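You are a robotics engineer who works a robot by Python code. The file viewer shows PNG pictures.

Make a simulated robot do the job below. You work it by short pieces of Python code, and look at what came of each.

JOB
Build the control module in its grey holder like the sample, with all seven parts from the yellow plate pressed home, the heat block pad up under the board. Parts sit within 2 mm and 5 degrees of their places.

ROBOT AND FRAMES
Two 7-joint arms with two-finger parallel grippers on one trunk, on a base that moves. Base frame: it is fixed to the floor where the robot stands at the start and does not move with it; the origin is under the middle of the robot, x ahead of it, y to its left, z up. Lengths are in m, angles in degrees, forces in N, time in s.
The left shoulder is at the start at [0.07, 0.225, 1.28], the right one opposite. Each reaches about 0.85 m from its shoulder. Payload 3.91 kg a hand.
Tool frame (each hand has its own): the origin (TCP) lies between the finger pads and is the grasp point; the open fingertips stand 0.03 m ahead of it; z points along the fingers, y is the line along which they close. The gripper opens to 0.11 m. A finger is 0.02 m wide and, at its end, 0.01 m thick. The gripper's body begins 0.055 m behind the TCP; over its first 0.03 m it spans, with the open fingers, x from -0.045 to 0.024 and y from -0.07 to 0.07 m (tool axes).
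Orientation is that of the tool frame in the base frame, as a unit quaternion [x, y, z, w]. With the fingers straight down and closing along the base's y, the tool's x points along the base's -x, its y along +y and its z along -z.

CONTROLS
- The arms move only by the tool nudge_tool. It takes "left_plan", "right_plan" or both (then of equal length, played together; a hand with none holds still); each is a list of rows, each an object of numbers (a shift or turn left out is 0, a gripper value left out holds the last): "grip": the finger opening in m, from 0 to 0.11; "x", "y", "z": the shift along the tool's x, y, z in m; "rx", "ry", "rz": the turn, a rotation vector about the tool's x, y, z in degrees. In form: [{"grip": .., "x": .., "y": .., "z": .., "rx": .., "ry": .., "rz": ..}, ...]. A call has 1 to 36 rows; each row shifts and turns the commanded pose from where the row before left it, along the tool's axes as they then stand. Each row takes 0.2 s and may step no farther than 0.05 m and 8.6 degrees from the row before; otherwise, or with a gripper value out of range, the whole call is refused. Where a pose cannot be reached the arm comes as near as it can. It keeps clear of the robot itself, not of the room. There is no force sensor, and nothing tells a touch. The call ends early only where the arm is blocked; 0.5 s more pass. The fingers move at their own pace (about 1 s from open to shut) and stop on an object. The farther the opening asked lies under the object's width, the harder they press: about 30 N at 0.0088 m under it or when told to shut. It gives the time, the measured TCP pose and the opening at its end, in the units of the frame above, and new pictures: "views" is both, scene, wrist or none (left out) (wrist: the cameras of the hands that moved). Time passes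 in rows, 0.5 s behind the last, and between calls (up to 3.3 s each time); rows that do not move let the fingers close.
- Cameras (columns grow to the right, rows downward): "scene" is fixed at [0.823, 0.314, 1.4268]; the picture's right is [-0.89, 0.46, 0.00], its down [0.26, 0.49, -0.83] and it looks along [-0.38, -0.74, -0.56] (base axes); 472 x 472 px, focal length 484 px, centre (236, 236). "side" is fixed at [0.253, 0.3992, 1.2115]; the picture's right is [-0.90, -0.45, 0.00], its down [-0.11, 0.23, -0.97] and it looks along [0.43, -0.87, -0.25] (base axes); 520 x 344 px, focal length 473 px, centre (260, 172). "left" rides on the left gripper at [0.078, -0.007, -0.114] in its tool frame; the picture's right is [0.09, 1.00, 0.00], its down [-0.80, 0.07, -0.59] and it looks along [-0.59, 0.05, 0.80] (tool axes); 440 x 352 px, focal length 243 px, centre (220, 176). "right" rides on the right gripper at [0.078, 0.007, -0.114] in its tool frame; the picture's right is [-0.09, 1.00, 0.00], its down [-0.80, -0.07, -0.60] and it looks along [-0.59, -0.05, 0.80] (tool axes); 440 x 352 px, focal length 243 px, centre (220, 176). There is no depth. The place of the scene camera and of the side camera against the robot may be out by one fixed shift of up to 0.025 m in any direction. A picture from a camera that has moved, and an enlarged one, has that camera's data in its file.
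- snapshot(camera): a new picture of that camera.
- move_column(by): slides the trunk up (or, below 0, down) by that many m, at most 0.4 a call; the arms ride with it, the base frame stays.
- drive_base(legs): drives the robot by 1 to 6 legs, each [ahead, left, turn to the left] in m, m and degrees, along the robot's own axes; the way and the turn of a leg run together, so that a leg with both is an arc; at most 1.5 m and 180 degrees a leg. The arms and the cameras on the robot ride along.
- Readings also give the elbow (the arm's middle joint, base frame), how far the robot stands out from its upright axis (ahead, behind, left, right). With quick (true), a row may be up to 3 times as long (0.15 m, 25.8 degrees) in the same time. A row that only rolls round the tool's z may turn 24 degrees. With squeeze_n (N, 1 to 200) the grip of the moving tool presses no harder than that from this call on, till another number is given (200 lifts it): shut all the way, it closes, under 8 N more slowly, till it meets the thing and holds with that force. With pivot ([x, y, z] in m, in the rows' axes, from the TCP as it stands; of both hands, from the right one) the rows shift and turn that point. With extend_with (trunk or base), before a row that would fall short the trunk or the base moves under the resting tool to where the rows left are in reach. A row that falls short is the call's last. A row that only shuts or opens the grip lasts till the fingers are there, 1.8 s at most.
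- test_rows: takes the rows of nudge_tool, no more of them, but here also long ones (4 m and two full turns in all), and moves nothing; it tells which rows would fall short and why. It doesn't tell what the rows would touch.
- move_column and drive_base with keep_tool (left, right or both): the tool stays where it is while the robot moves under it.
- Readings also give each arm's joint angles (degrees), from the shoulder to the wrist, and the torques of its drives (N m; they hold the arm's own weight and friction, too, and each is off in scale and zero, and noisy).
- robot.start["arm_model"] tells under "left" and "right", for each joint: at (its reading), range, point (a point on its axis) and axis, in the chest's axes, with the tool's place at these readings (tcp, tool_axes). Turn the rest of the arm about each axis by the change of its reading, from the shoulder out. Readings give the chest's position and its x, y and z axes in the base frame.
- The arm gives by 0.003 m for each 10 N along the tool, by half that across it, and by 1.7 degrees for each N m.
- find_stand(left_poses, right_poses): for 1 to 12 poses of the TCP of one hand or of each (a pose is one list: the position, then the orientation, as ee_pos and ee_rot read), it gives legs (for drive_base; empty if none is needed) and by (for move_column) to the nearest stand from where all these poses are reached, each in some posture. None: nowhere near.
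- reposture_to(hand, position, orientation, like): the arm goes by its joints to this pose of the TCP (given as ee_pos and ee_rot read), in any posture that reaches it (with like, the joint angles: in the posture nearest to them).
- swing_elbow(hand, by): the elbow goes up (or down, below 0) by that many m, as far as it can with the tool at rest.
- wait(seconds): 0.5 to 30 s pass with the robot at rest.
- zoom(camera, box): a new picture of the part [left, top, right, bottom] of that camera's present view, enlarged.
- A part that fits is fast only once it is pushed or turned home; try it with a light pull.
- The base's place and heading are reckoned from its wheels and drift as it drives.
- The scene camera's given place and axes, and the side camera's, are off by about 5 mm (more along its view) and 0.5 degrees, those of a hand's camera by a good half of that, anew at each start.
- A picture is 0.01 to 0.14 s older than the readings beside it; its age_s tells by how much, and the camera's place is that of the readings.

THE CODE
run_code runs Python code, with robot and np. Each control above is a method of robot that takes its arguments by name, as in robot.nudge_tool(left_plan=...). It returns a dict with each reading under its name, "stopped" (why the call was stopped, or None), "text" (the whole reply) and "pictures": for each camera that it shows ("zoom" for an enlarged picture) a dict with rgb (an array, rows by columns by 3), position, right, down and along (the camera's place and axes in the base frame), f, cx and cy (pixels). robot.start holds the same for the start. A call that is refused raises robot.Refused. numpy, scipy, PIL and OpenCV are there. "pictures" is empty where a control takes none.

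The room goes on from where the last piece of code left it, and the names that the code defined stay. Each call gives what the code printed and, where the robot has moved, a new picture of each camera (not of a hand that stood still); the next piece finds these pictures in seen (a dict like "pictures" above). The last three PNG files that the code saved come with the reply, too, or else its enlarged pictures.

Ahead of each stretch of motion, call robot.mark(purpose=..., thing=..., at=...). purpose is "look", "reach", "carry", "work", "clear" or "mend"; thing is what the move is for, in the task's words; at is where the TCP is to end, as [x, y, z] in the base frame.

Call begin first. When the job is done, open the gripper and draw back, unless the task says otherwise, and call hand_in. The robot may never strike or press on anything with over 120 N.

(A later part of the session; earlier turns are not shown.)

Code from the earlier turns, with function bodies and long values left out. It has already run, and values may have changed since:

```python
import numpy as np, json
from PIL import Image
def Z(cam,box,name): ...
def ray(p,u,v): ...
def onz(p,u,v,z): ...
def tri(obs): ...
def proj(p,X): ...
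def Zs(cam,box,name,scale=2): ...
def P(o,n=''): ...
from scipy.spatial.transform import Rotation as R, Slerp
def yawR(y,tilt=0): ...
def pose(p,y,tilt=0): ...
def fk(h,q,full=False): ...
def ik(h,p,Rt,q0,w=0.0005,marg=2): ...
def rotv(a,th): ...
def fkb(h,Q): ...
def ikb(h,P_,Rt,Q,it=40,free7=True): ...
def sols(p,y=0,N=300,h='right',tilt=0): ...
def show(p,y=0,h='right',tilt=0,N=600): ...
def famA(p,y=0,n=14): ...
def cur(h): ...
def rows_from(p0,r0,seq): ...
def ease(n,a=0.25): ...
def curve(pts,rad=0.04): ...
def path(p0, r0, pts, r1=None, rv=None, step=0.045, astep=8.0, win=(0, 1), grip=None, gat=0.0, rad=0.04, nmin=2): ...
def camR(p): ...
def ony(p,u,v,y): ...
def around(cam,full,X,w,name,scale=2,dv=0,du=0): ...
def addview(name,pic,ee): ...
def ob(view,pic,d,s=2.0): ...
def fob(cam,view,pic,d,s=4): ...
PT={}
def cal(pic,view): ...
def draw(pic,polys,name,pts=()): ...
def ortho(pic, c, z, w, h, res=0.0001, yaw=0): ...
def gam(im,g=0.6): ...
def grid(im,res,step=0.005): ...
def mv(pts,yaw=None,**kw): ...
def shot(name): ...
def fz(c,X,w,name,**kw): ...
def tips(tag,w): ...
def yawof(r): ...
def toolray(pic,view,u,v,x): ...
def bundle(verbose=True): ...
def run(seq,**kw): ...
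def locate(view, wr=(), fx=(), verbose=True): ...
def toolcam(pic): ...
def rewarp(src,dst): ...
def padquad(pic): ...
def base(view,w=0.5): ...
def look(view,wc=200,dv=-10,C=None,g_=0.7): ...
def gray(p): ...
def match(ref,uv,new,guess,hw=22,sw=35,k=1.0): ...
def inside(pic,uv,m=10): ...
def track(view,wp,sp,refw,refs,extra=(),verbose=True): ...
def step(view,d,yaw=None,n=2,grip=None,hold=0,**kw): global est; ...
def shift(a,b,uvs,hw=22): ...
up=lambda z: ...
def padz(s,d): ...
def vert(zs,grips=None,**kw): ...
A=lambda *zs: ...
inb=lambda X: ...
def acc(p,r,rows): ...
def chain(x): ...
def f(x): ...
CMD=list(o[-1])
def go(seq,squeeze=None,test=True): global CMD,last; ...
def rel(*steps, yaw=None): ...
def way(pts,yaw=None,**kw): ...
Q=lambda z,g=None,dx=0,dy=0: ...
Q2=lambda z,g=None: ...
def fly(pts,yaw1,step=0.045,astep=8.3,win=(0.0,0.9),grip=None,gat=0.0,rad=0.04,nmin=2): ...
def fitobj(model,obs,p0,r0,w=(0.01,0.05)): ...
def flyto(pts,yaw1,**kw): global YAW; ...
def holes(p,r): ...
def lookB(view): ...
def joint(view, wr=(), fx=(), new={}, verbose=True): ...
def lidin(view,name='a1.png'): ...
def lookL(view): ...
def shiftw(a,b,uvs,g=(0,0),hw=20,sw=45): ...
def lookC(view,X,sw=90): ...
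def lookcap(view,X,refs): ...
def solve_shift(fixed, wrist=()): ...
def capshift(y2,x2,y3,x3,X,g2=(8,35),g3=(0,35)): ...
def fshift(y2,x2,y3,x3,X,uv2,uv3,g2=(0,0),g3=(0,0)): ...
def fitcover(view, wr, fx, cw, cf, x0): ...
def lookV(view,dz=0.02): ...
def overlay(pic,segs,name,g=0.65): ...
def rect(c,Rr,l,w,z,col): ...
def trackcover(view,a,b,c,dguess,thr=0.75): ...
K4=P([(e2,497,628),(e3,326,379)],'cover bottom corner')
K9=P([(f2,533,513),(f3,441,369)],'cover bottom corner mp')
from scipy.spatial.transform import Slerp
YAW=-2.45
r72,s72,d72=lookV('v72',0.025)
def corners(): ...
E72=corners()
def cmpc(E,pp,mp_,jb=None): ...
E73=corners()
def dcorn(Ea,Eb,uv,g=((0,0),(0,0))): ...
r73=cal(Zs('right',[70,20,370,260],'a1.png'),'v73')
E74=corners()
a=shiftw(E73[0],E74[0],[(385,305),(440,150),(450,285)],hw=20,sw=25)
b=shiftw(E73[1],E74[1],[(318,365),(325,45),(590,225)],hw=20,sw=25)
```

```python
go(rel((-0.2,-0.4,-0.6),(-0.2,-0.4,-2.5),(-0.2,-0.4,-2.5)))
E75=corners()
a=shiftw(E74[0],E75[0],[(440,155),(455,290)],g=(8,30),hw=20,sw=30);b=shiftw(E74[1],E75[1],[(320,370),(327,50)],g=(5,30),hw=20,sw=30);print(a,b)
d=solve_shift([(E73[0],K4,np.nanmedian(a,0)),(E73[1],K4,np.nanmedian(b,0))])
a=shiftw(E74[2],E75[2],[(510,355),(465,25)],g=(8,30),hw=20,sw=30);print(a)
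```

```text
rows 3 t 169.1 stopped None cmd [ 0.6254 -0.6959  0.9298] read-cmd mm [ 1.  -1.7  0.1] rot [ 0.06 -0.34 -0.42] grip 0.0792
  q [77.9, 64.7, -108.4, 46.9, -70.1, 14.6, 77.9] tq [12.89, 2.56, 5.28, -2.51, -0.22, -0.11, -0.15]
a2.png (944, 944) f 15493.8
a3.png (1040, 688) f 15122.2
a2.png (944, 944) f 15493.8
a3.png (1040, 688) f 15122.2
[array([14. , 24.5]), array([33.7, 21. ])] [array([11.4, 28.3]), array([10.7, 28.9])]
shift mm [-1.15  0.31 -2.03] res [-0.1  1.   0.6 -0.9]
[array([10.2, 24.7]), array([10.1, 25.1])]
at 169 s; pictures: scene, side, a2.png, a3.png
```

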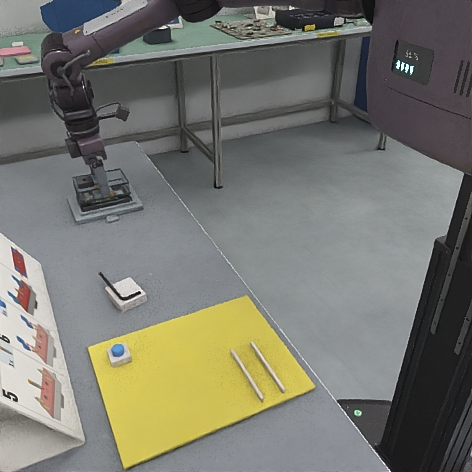

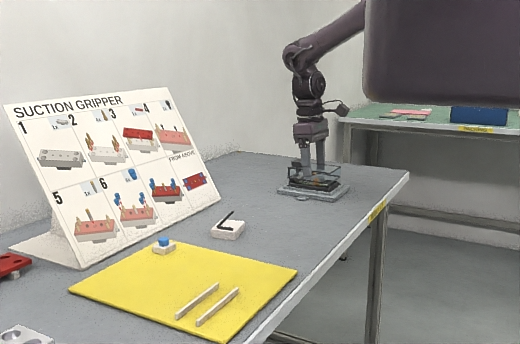

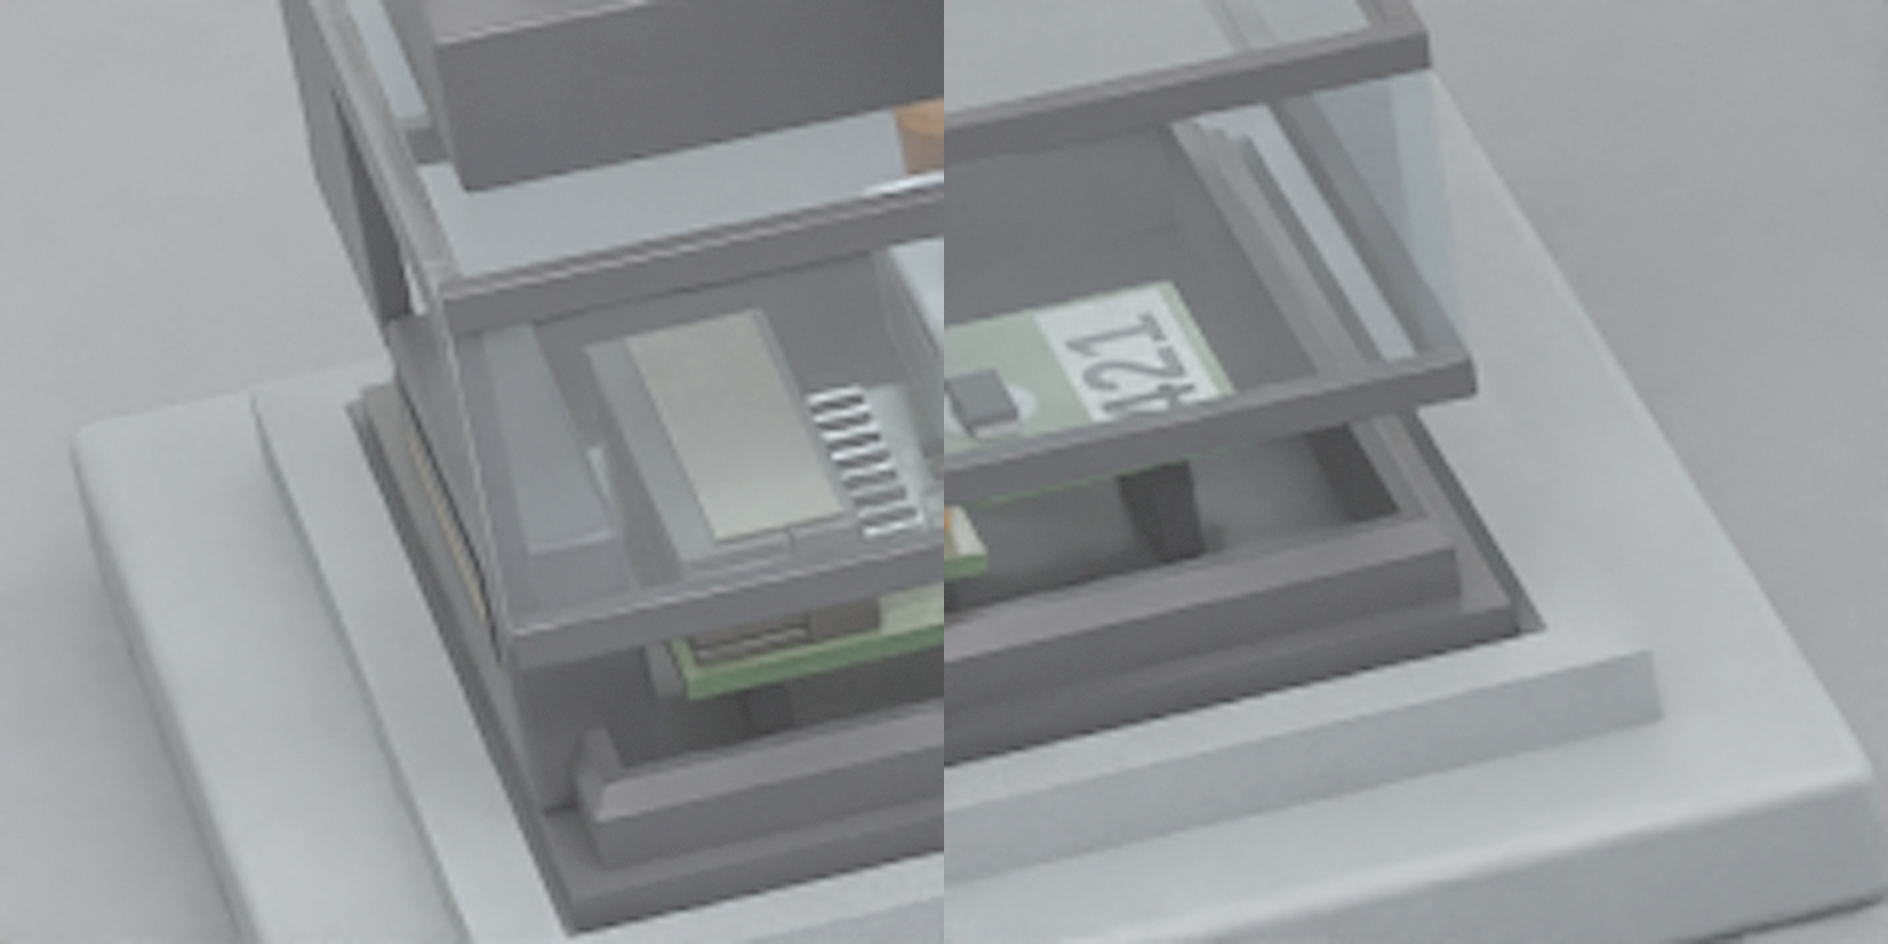

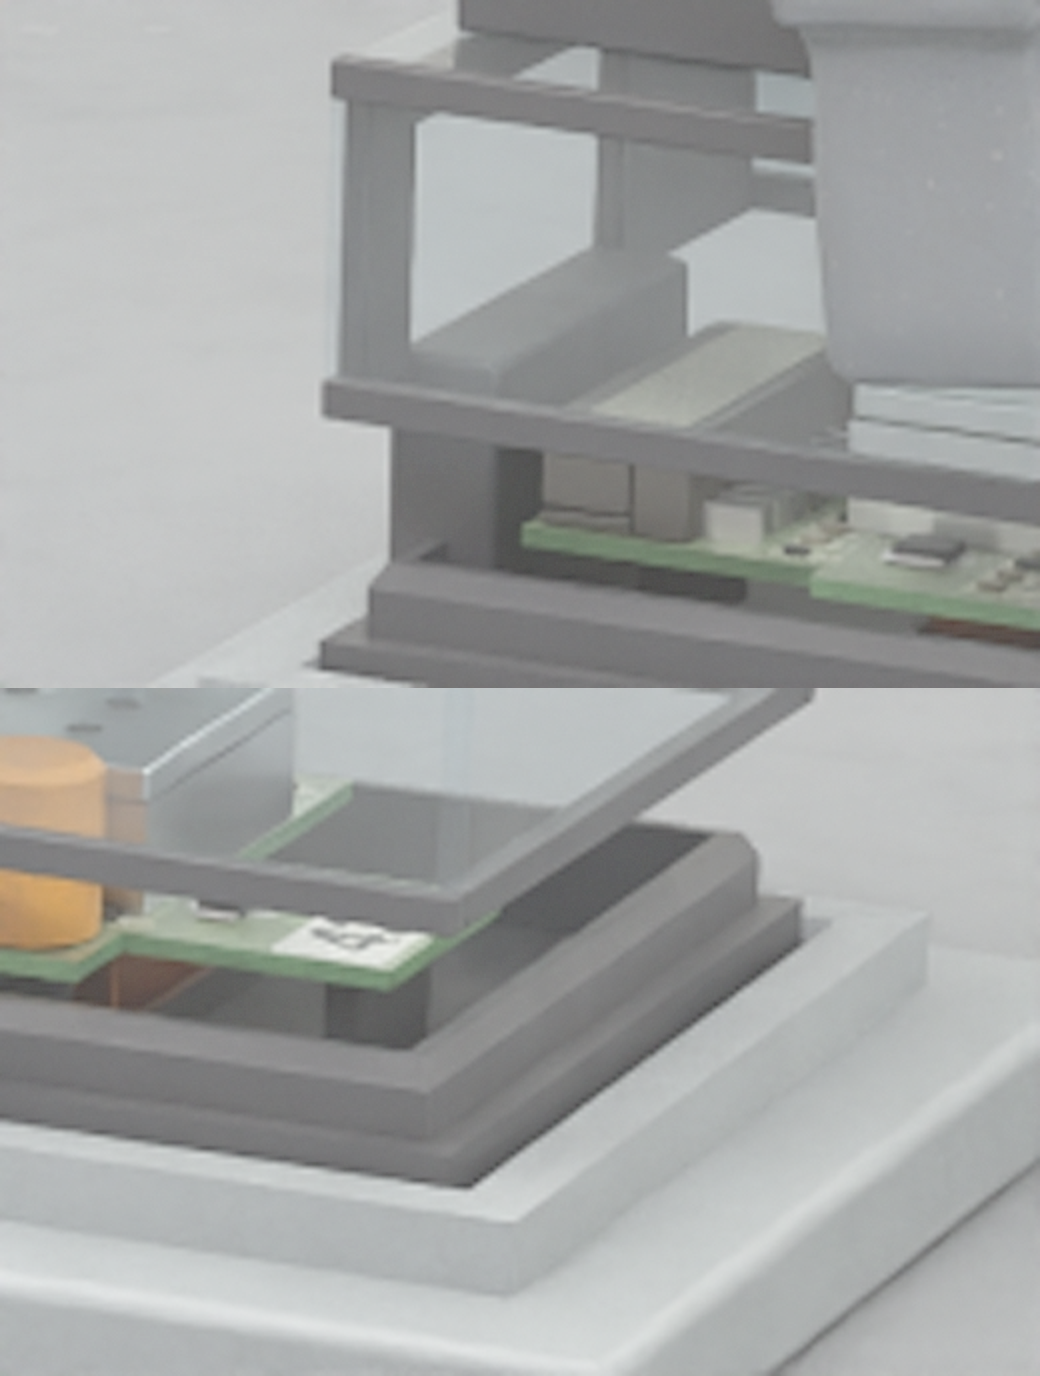

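```python
robot.mark(purpose='carry',thing='clear cover',at=[0.626,-0.695,0.911])
go(rel((0,0,-4),(0,0,-8),(0,0,-11),(0,0,-13.5),(0,0,-16),(0,0,-16)))
r76,s76,d76=lookV('v76',0.025)
```

```text
rows 6 t 170.5 stopped None cmd [ 0.6254 -0.6959  0.9138] read-cmd mm [-1.2 -1.1  1. ] rot [ 0.06 -0.34 -0.42] grip 0.0792
  q [75.2, 63.1, -108.3, 44.9, -68.0, 15.5, 78.1] tq [13.13, 3.17, 5.52, -1.98, -0.22, -0.04, -0.1]
a1.png (880, 704) f 712.4
a2.png (944, 944) f 6348.2
a3.png (1040, 688) f 7021.0
at 170 s; pictures: scene, right, side, a1.png, a2.png, a3.png
```

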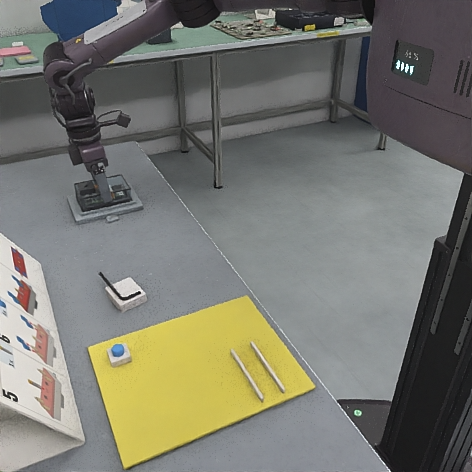

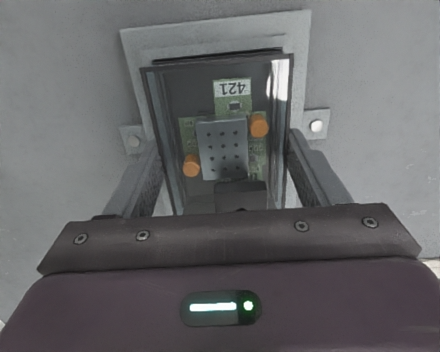

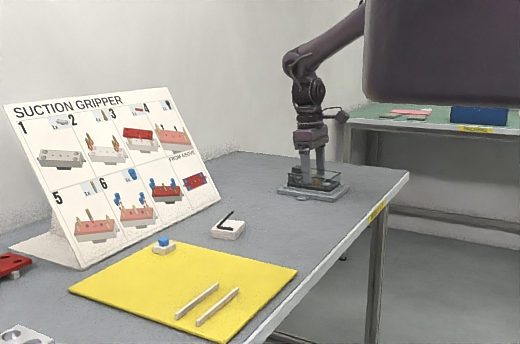

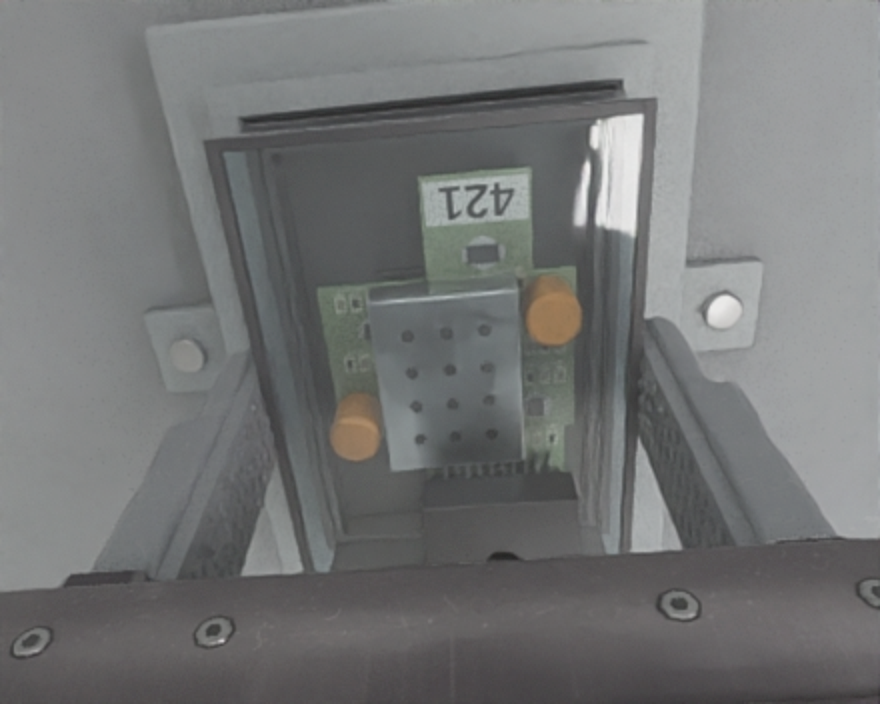

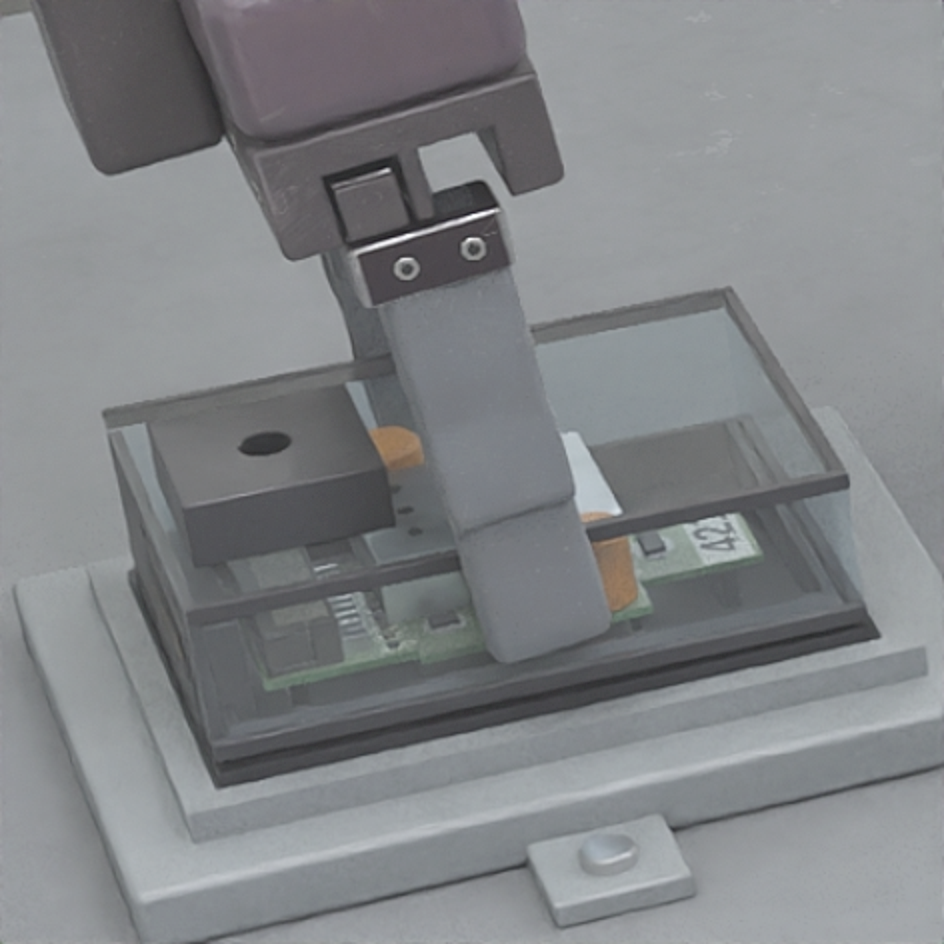

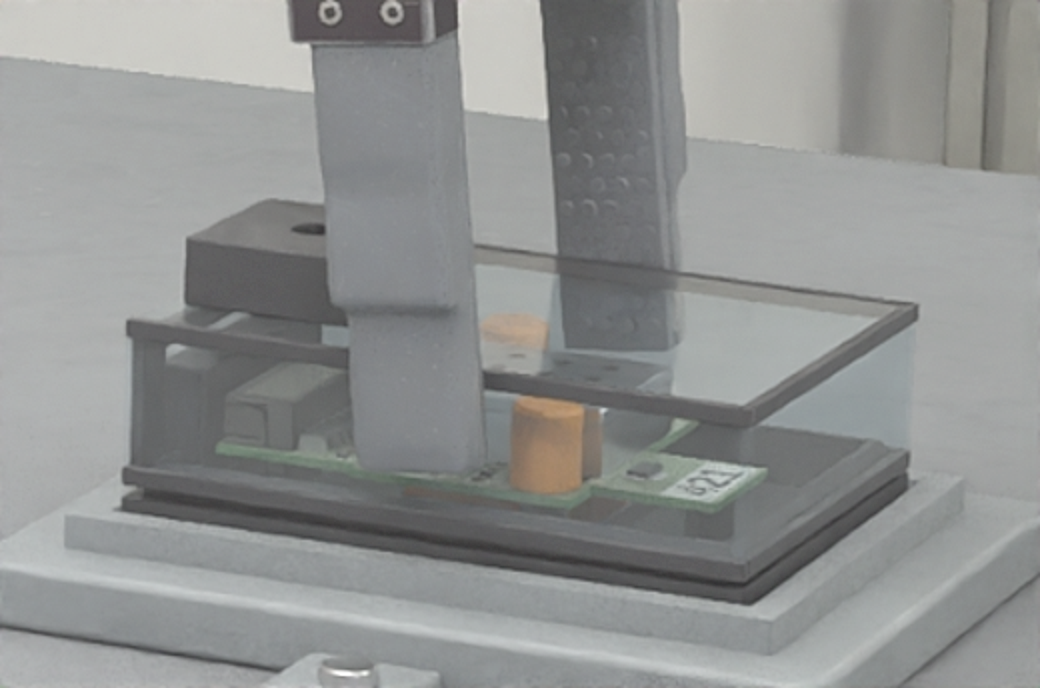

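```python
robot.mark(purpose='work',thing='clear cover',at=[0.6255,-0.6955,0.911])
go(rel((0,0,-4),(0,0,-8),(0,0,-12),(0,0,-16),(0,0,-16),(0,0,-16)))
r77,s77,d77=lookV('v77',0.025)
print('cover',shiftw(d76,d77,[(135,328),(750,412),(908,312),(195,245)],g=(0,10),hw=14,sw=20),'finger',shiftw(d76,d77,[(345,305),(392,14)],g=(0,15),hw=12,sw=30))
```

```text
rows 6 t 171.7 stopped None cmd [ 0.6254 -0.6959  0.8978] read-cmd mm [ 0.6 -1.  13.8] rot [-0.51 -0.32 -0.39] grip 0.0792
  q [76.7, 61.6, -113.1, 43.6, -66.1, 18.4, 79.5] tq [4.14, -1.02, 0.93, 1.68, 0.22, 0.77, -0.07]
a1.png (880, 704) f 712.4
a2.png (944, 944) f 6348.2
a3.png (1040, 688) f 7021.0
cover [array([-0.3, 13. ]), array([-1.2, 10.1]), array([-0.2,  5.9]), array([-1.7, 12.8])] finger [array([-0.9, 13.1]), array([-1.9, 14. ])]
at 172 s; pictures: scene, side, a1.png, a2.png, a3.png
```

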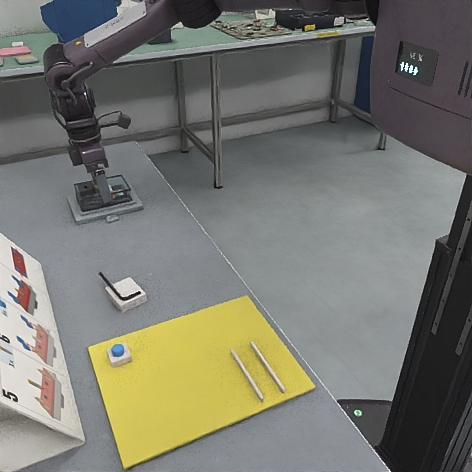

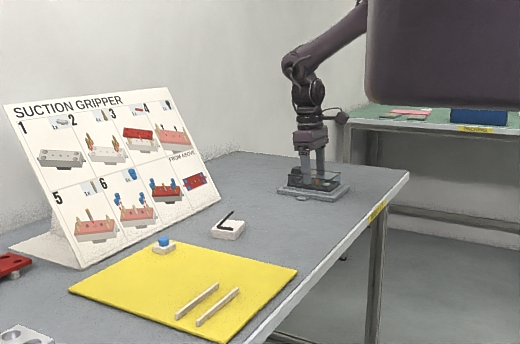

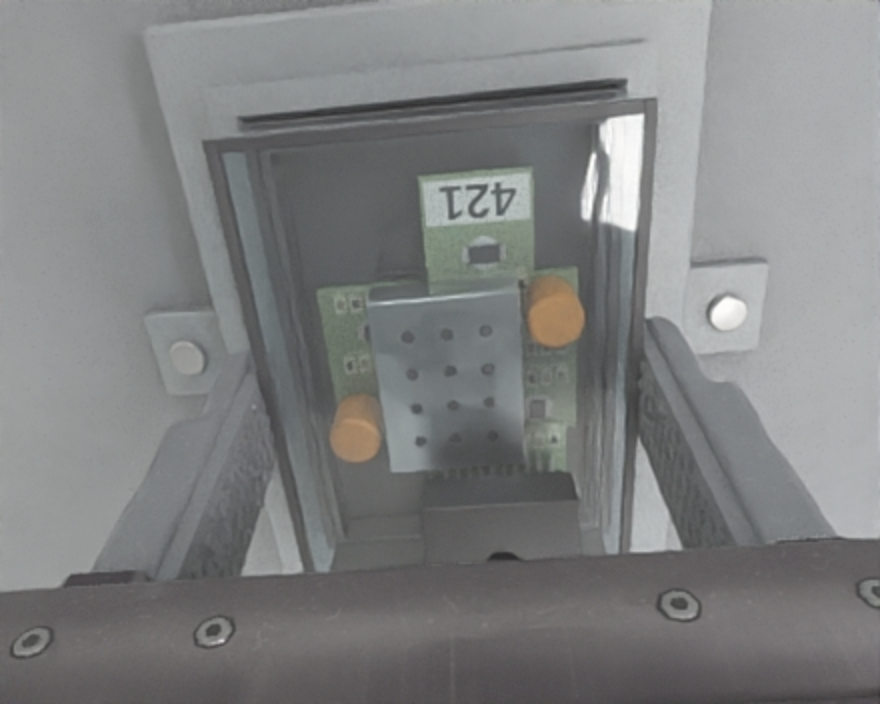

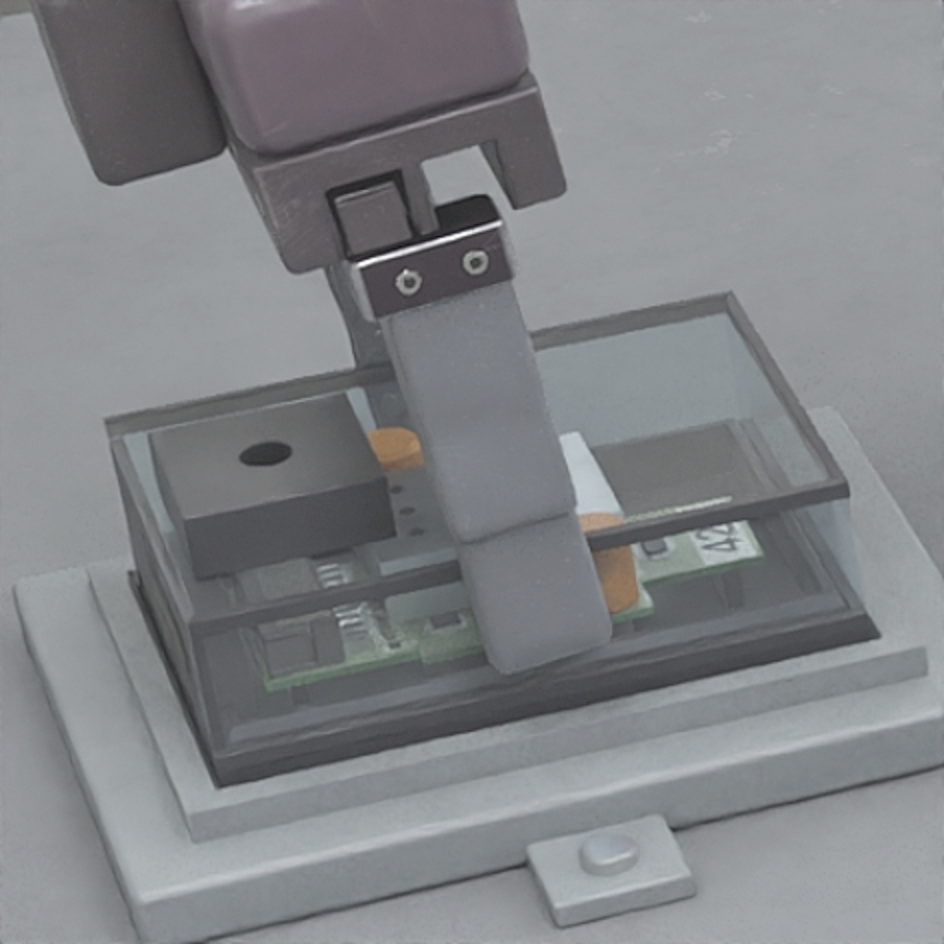

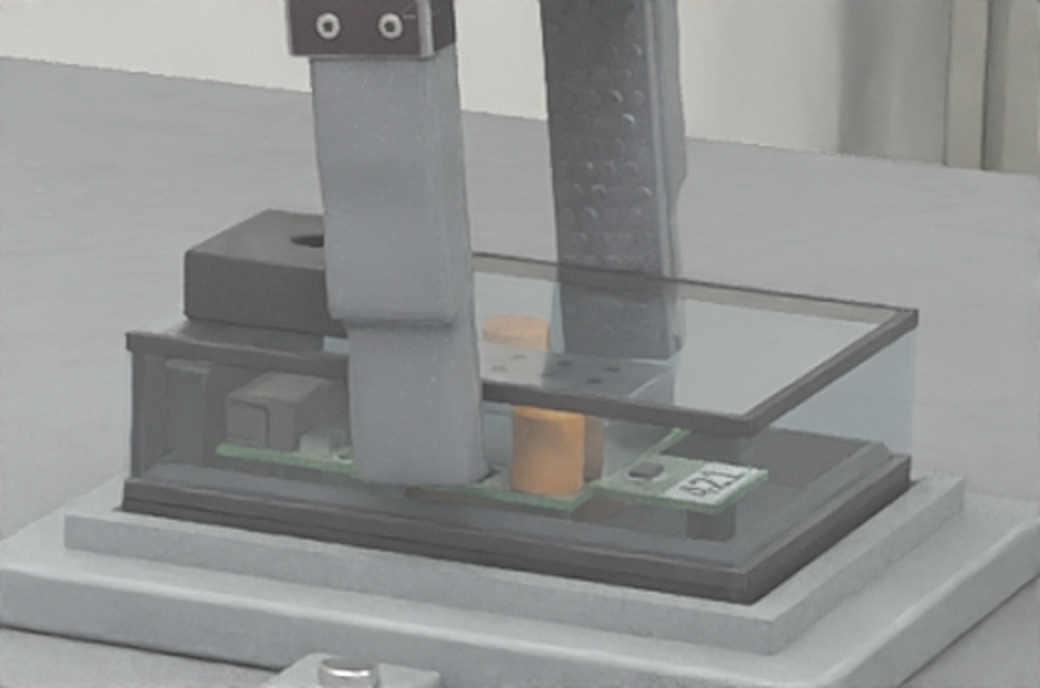

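```python
go(rel((0,0,5),(0,0,11),(0,0,15),(0,0,17.5),(0,0,17.5)))
r78,s78,d78=lookV('v78',0.025)
print('cover',shiftw(d77,d78,[(135,340),(750,422),(908,318),(195,257)],g=(0,-15),hw=14,sw=20),'board/cap',shiftw(d77,d78,[(755,472),(225,450),(548,480)],g=(0,-10),hw=12,sw=22))
```

```text
rows 5 t 173.1 stopped None cmd [ 0.6254 -0.6959  0.9153] read-cmd mm [ 1.2 -1.2  1.7] rot [ 0.09 -0.22 -0.08] grip 0.0792
  q [77.9, 63.3, -112.4, 46.0, -67.3, 17.2, 79.2] tq [14.42, 3.54, 4.87, -2.44, -0.43, -0.16, -0.12]
a1.png (880, 704) f 712.4
a2.png (944, 944) f 6348.2
a3.png (1040, 688) f 7021.0
cover [array([  1. , -24.7]), array([  2.2, -28.1]), array([  0.8, -22.7]), array([  1.6, -24.3])] board/cap [array([  1.5, -24.1]), array([  1. , -24.2]), array([-13.7, -16.8])]
at 173 s; pictures: scene, right, side, a1.png, a2.png, a3.png
```

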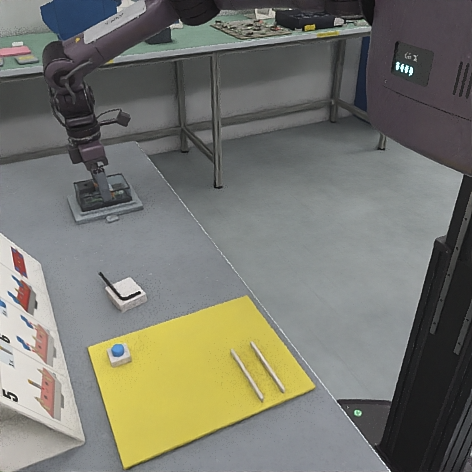

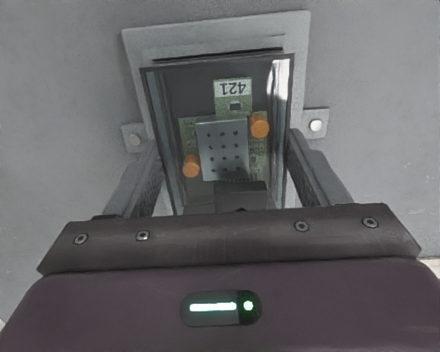

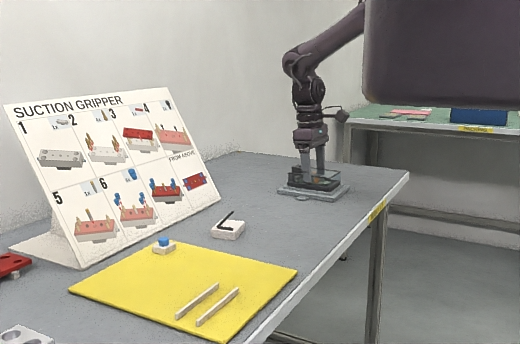

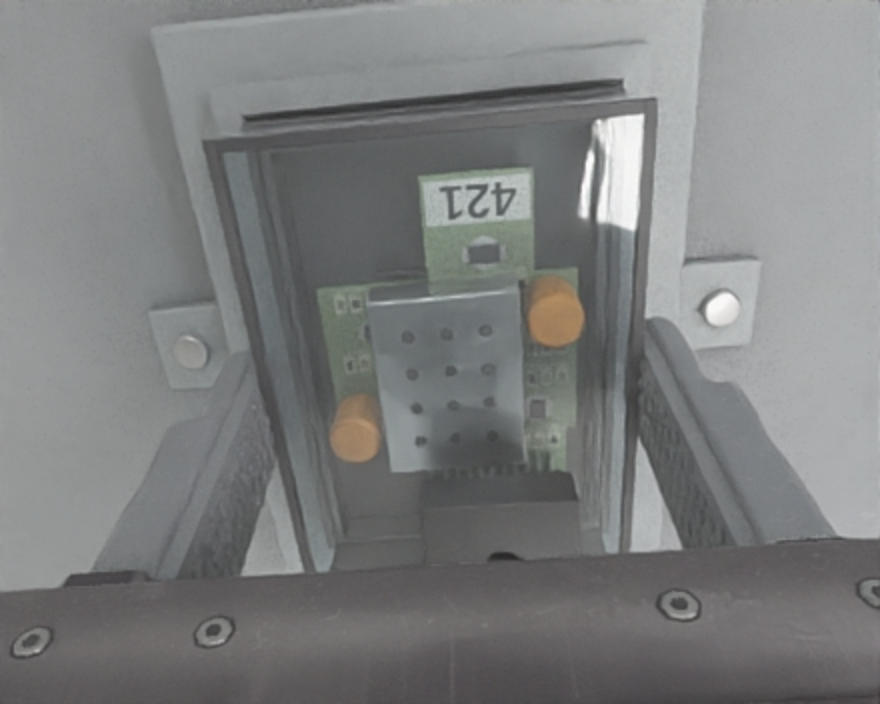

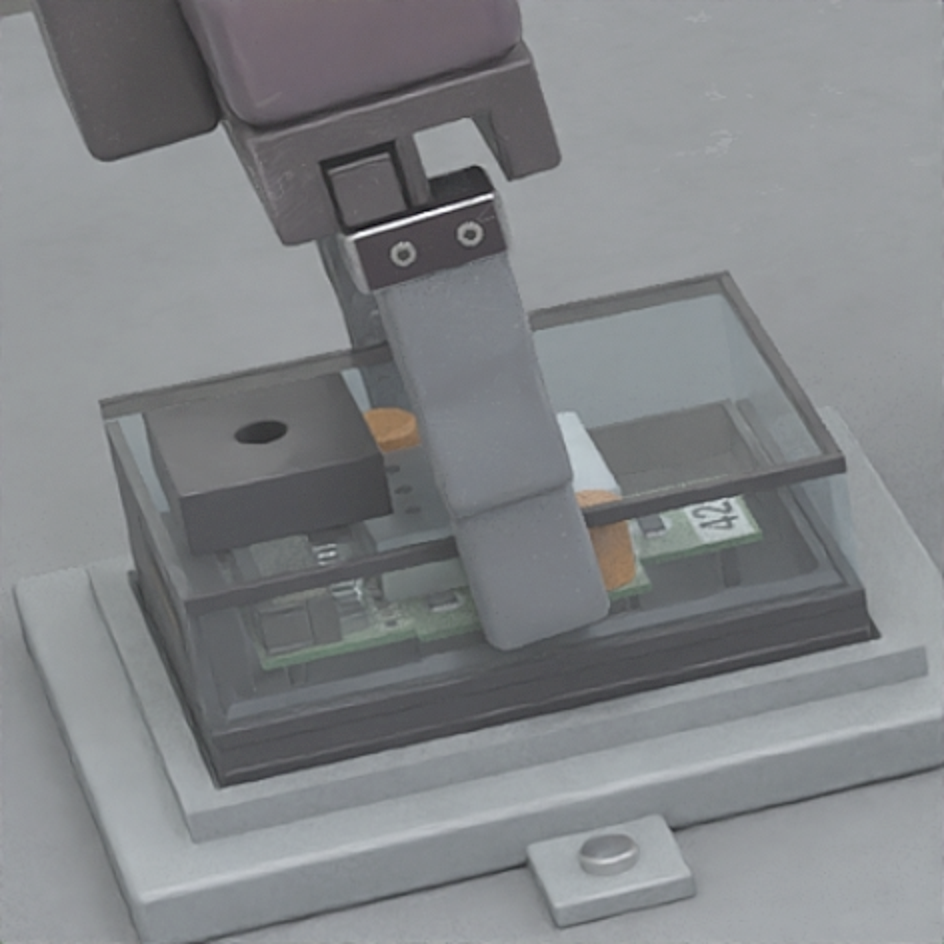

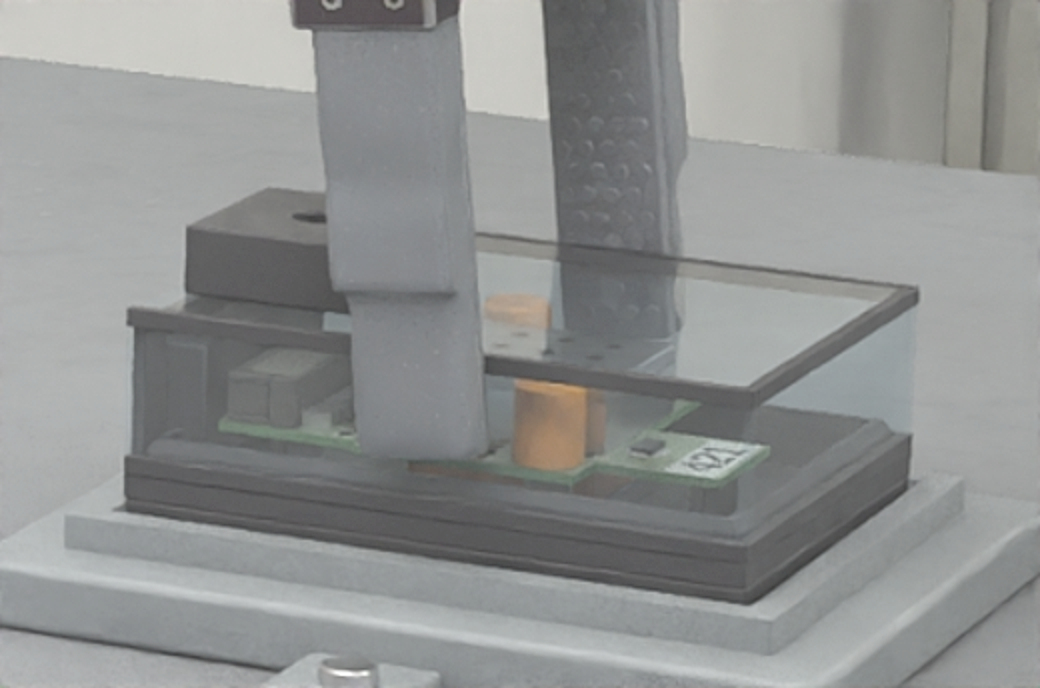

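```python
go(rel((0,0,-4),(0,0,-7.5),(0,0,-7.5),(0,0,-5.5)))
robot.mark(purpose='clear',thing='clear cover',at=[0.625,-0.695,0.955])
p0=CMD[0].copy();sl=Slerp([0,1],R.concatenate([CMD[1],yawR(YAW)]))
go([(p0,CMD[1],0.094),(p0+[0,0,0.008],sl(0.15),None),(p0+[0,0,0.026],sl(0.6),None),(p0+[0,0,0.046],sl(1),None)])
r79,s79,d79=lookV('v79',0.025)
print(shiftw(d77,d79,[(135,340),(750,422),(908,318),(195,257)],hw=14,sw=20),shiftw(s77,s79,[(265,453),(730,300),(843,488),(112,425)],hw=14,sw=20))
```

```text
rows 4 t 174.1 stopped None cmd [ 0.6254 -0.6959  0.9098] read-cmd mm [ 0.5 -1.   3.2] rot [-0.49 -0.1  -0.16] grip 0.0792
  q [77.0, 62.6, -112.2, 45.1, -66.6, 17.3, 79.5] tq [12.5, 2.83, 4.62, -2.14, -0.03, -0.08, -0.14]
rows 4 t 176.5 stopped None cmd [ 0.6254 -0.6959  0.9558] read-cmd mm [-2.  -0.8  0.2] rot [ 0.11 -0.    0.04] grip 0.0943
  q [83.1, 74.3, -107.7, 59.9, -67.5, 10.4, 80.3] tq [11.38, 1.4, 6.71, -1.2, 0.0, 0.01, -0.05]
a1.png (880, 704) f 712.4
a2.png (944, 944) f 6348.2
a3.png (1040, 688) f 7021.0
[array([ 0.3, -1.3]), array([ 1.3, -2.8]), array([-0.4, -2.1]), array([-0. , -0.9])] [array([-1.7, -0.9]), array([-1.6, -2.1]), array([-1.4, -2.2]), array([-2.2, -0.8])]
at 177 s; pictures: scene, right, side, a1.png, a2.png, a3.png
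```

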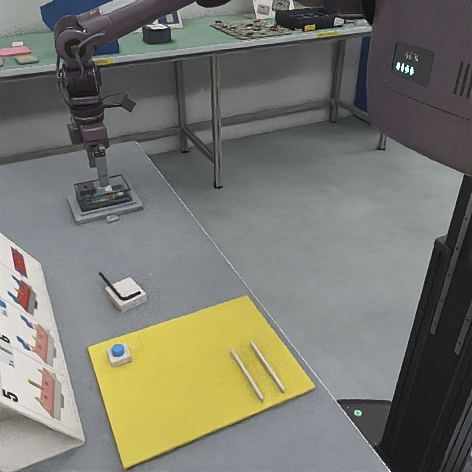

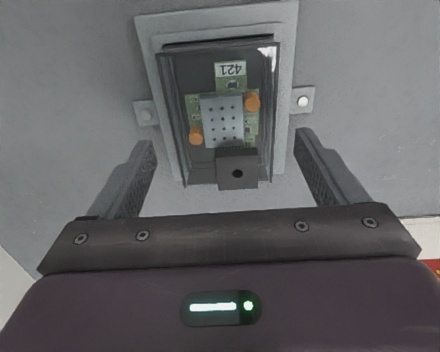

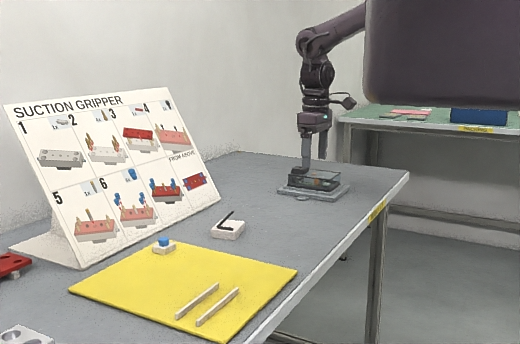

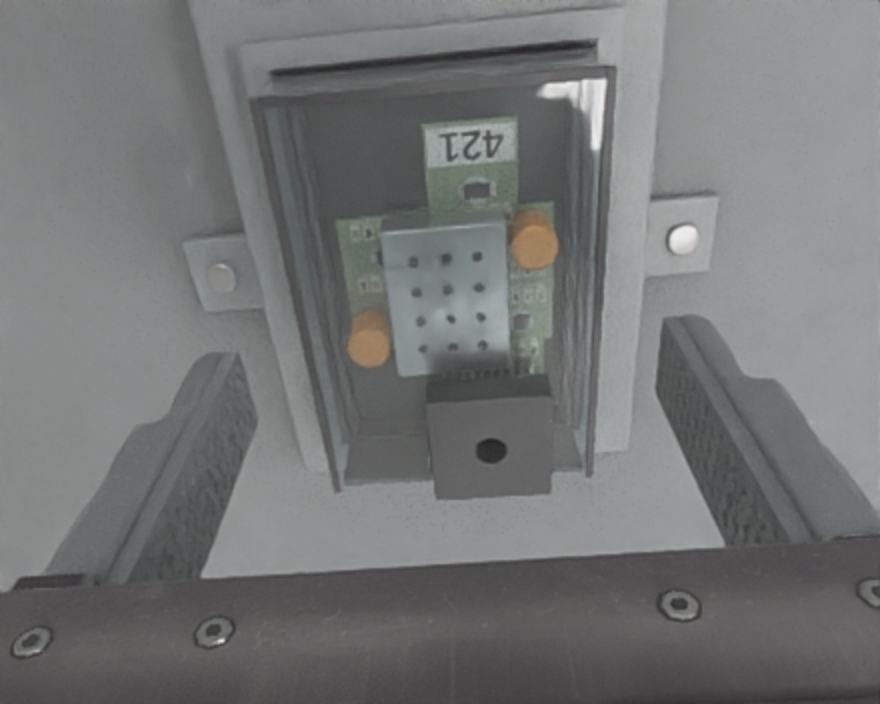

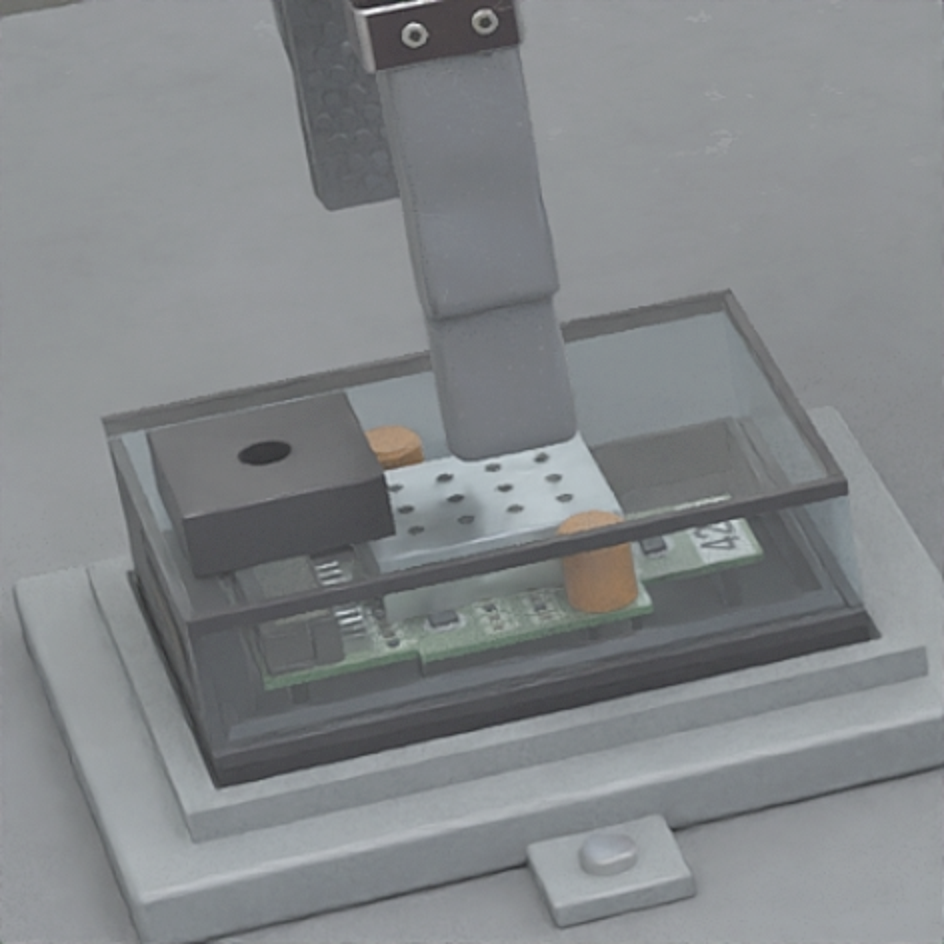

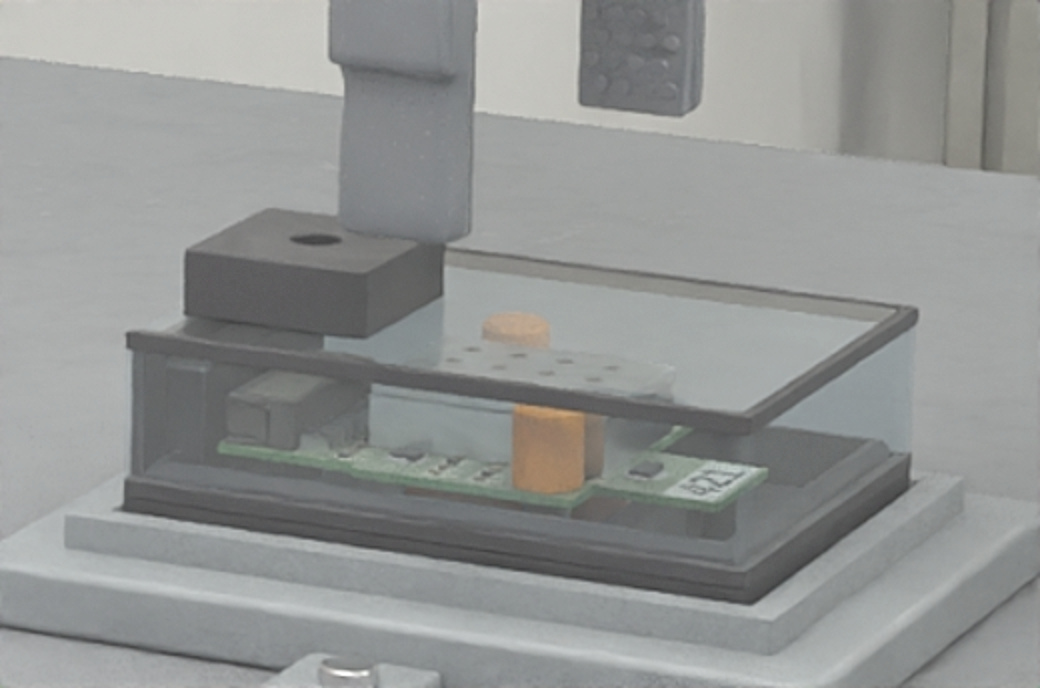

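```python
p,r,o=joint('v79',[(r79,{'scrF':(220,278),'scrN':(683,239),'Imm':(270,72),'Imp':(597,40)})],[],dict(
 hole=[(r79,491,451),(s79,264,452),(d79,315,239)],
 oPP=[(r79,550,492),(s79,182,519),(d79,185,250)],oMP=[(r79,552,396),(s79,383,476),(d79,367,275)],
 oMM=[(r79,427,403),(s79,345,394),(d79,444,234)],oPM=[(r79,436,498),(s79,147,431),(d79,268,209)]))
for n in o: PT[n]=o[n]
print(np.mean([o[n] for n in ('oPP','oMP','oMM','oPM')],0), P([(s79,264,452),(d79,315,239)]))
b2=fz('scene',PT['btn']-[0,0,0.005],40,'a2.png');b3=fz('side',PT['btn']-[0,0,0.005],44,'a3.png')
lp=robot.snapshot(camera='left')['pictures']['left'];Image.fromarray(lp['rgb']).resize((880,704),Image.BICUBIC).save('a1.png')
```

```text
v79 TCP [ 0.6238 -0.6956  0.9555] yaw -2.49 z [-0.0013  0.0006 -1.    ] true-cmd [-1.6  0.4 -0.3] res [ 0.1  0.7  0.2  0.6 -0.1 -0.1  0.3 -0.2  0.1 -0.2 -0.2  0.2  0.2 -0.2  0.1  0.2 -0.  -0.2  0.1  0.3 -0.3 -0.7  0.1  0.  -0.5 -0.3  0.1 -0.4 -0.3  0.2  0.1
 -0.3 -0.1  0.5  0.1  0.5  0.3 -0.3  0.   1.   0.2  0.1 -0.2  0.1]
   hole [ 0.6592 -0.6884  0.9092]
   oPP [ 0.6767 -0.6726  0.9087]
   oMP [ 0.6434 -0.6711  0.9087]
   oMM [ 0.6416 -0.7039  0.9085]
   oPM [ 0.6748 -0.706   0.9088]
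 [ 0.6592 -0.6882  0.9092] [0.1 0.1]
[ 0.6591 -0.6884  0.9087] [ 0.6592 -0.6882  0.9092]
a2.png (944, 944) f 11426.6
a3.png (1040, 688) f 11169.8
at 177 s; pictures: a2.png, a3.png, a1.png
```

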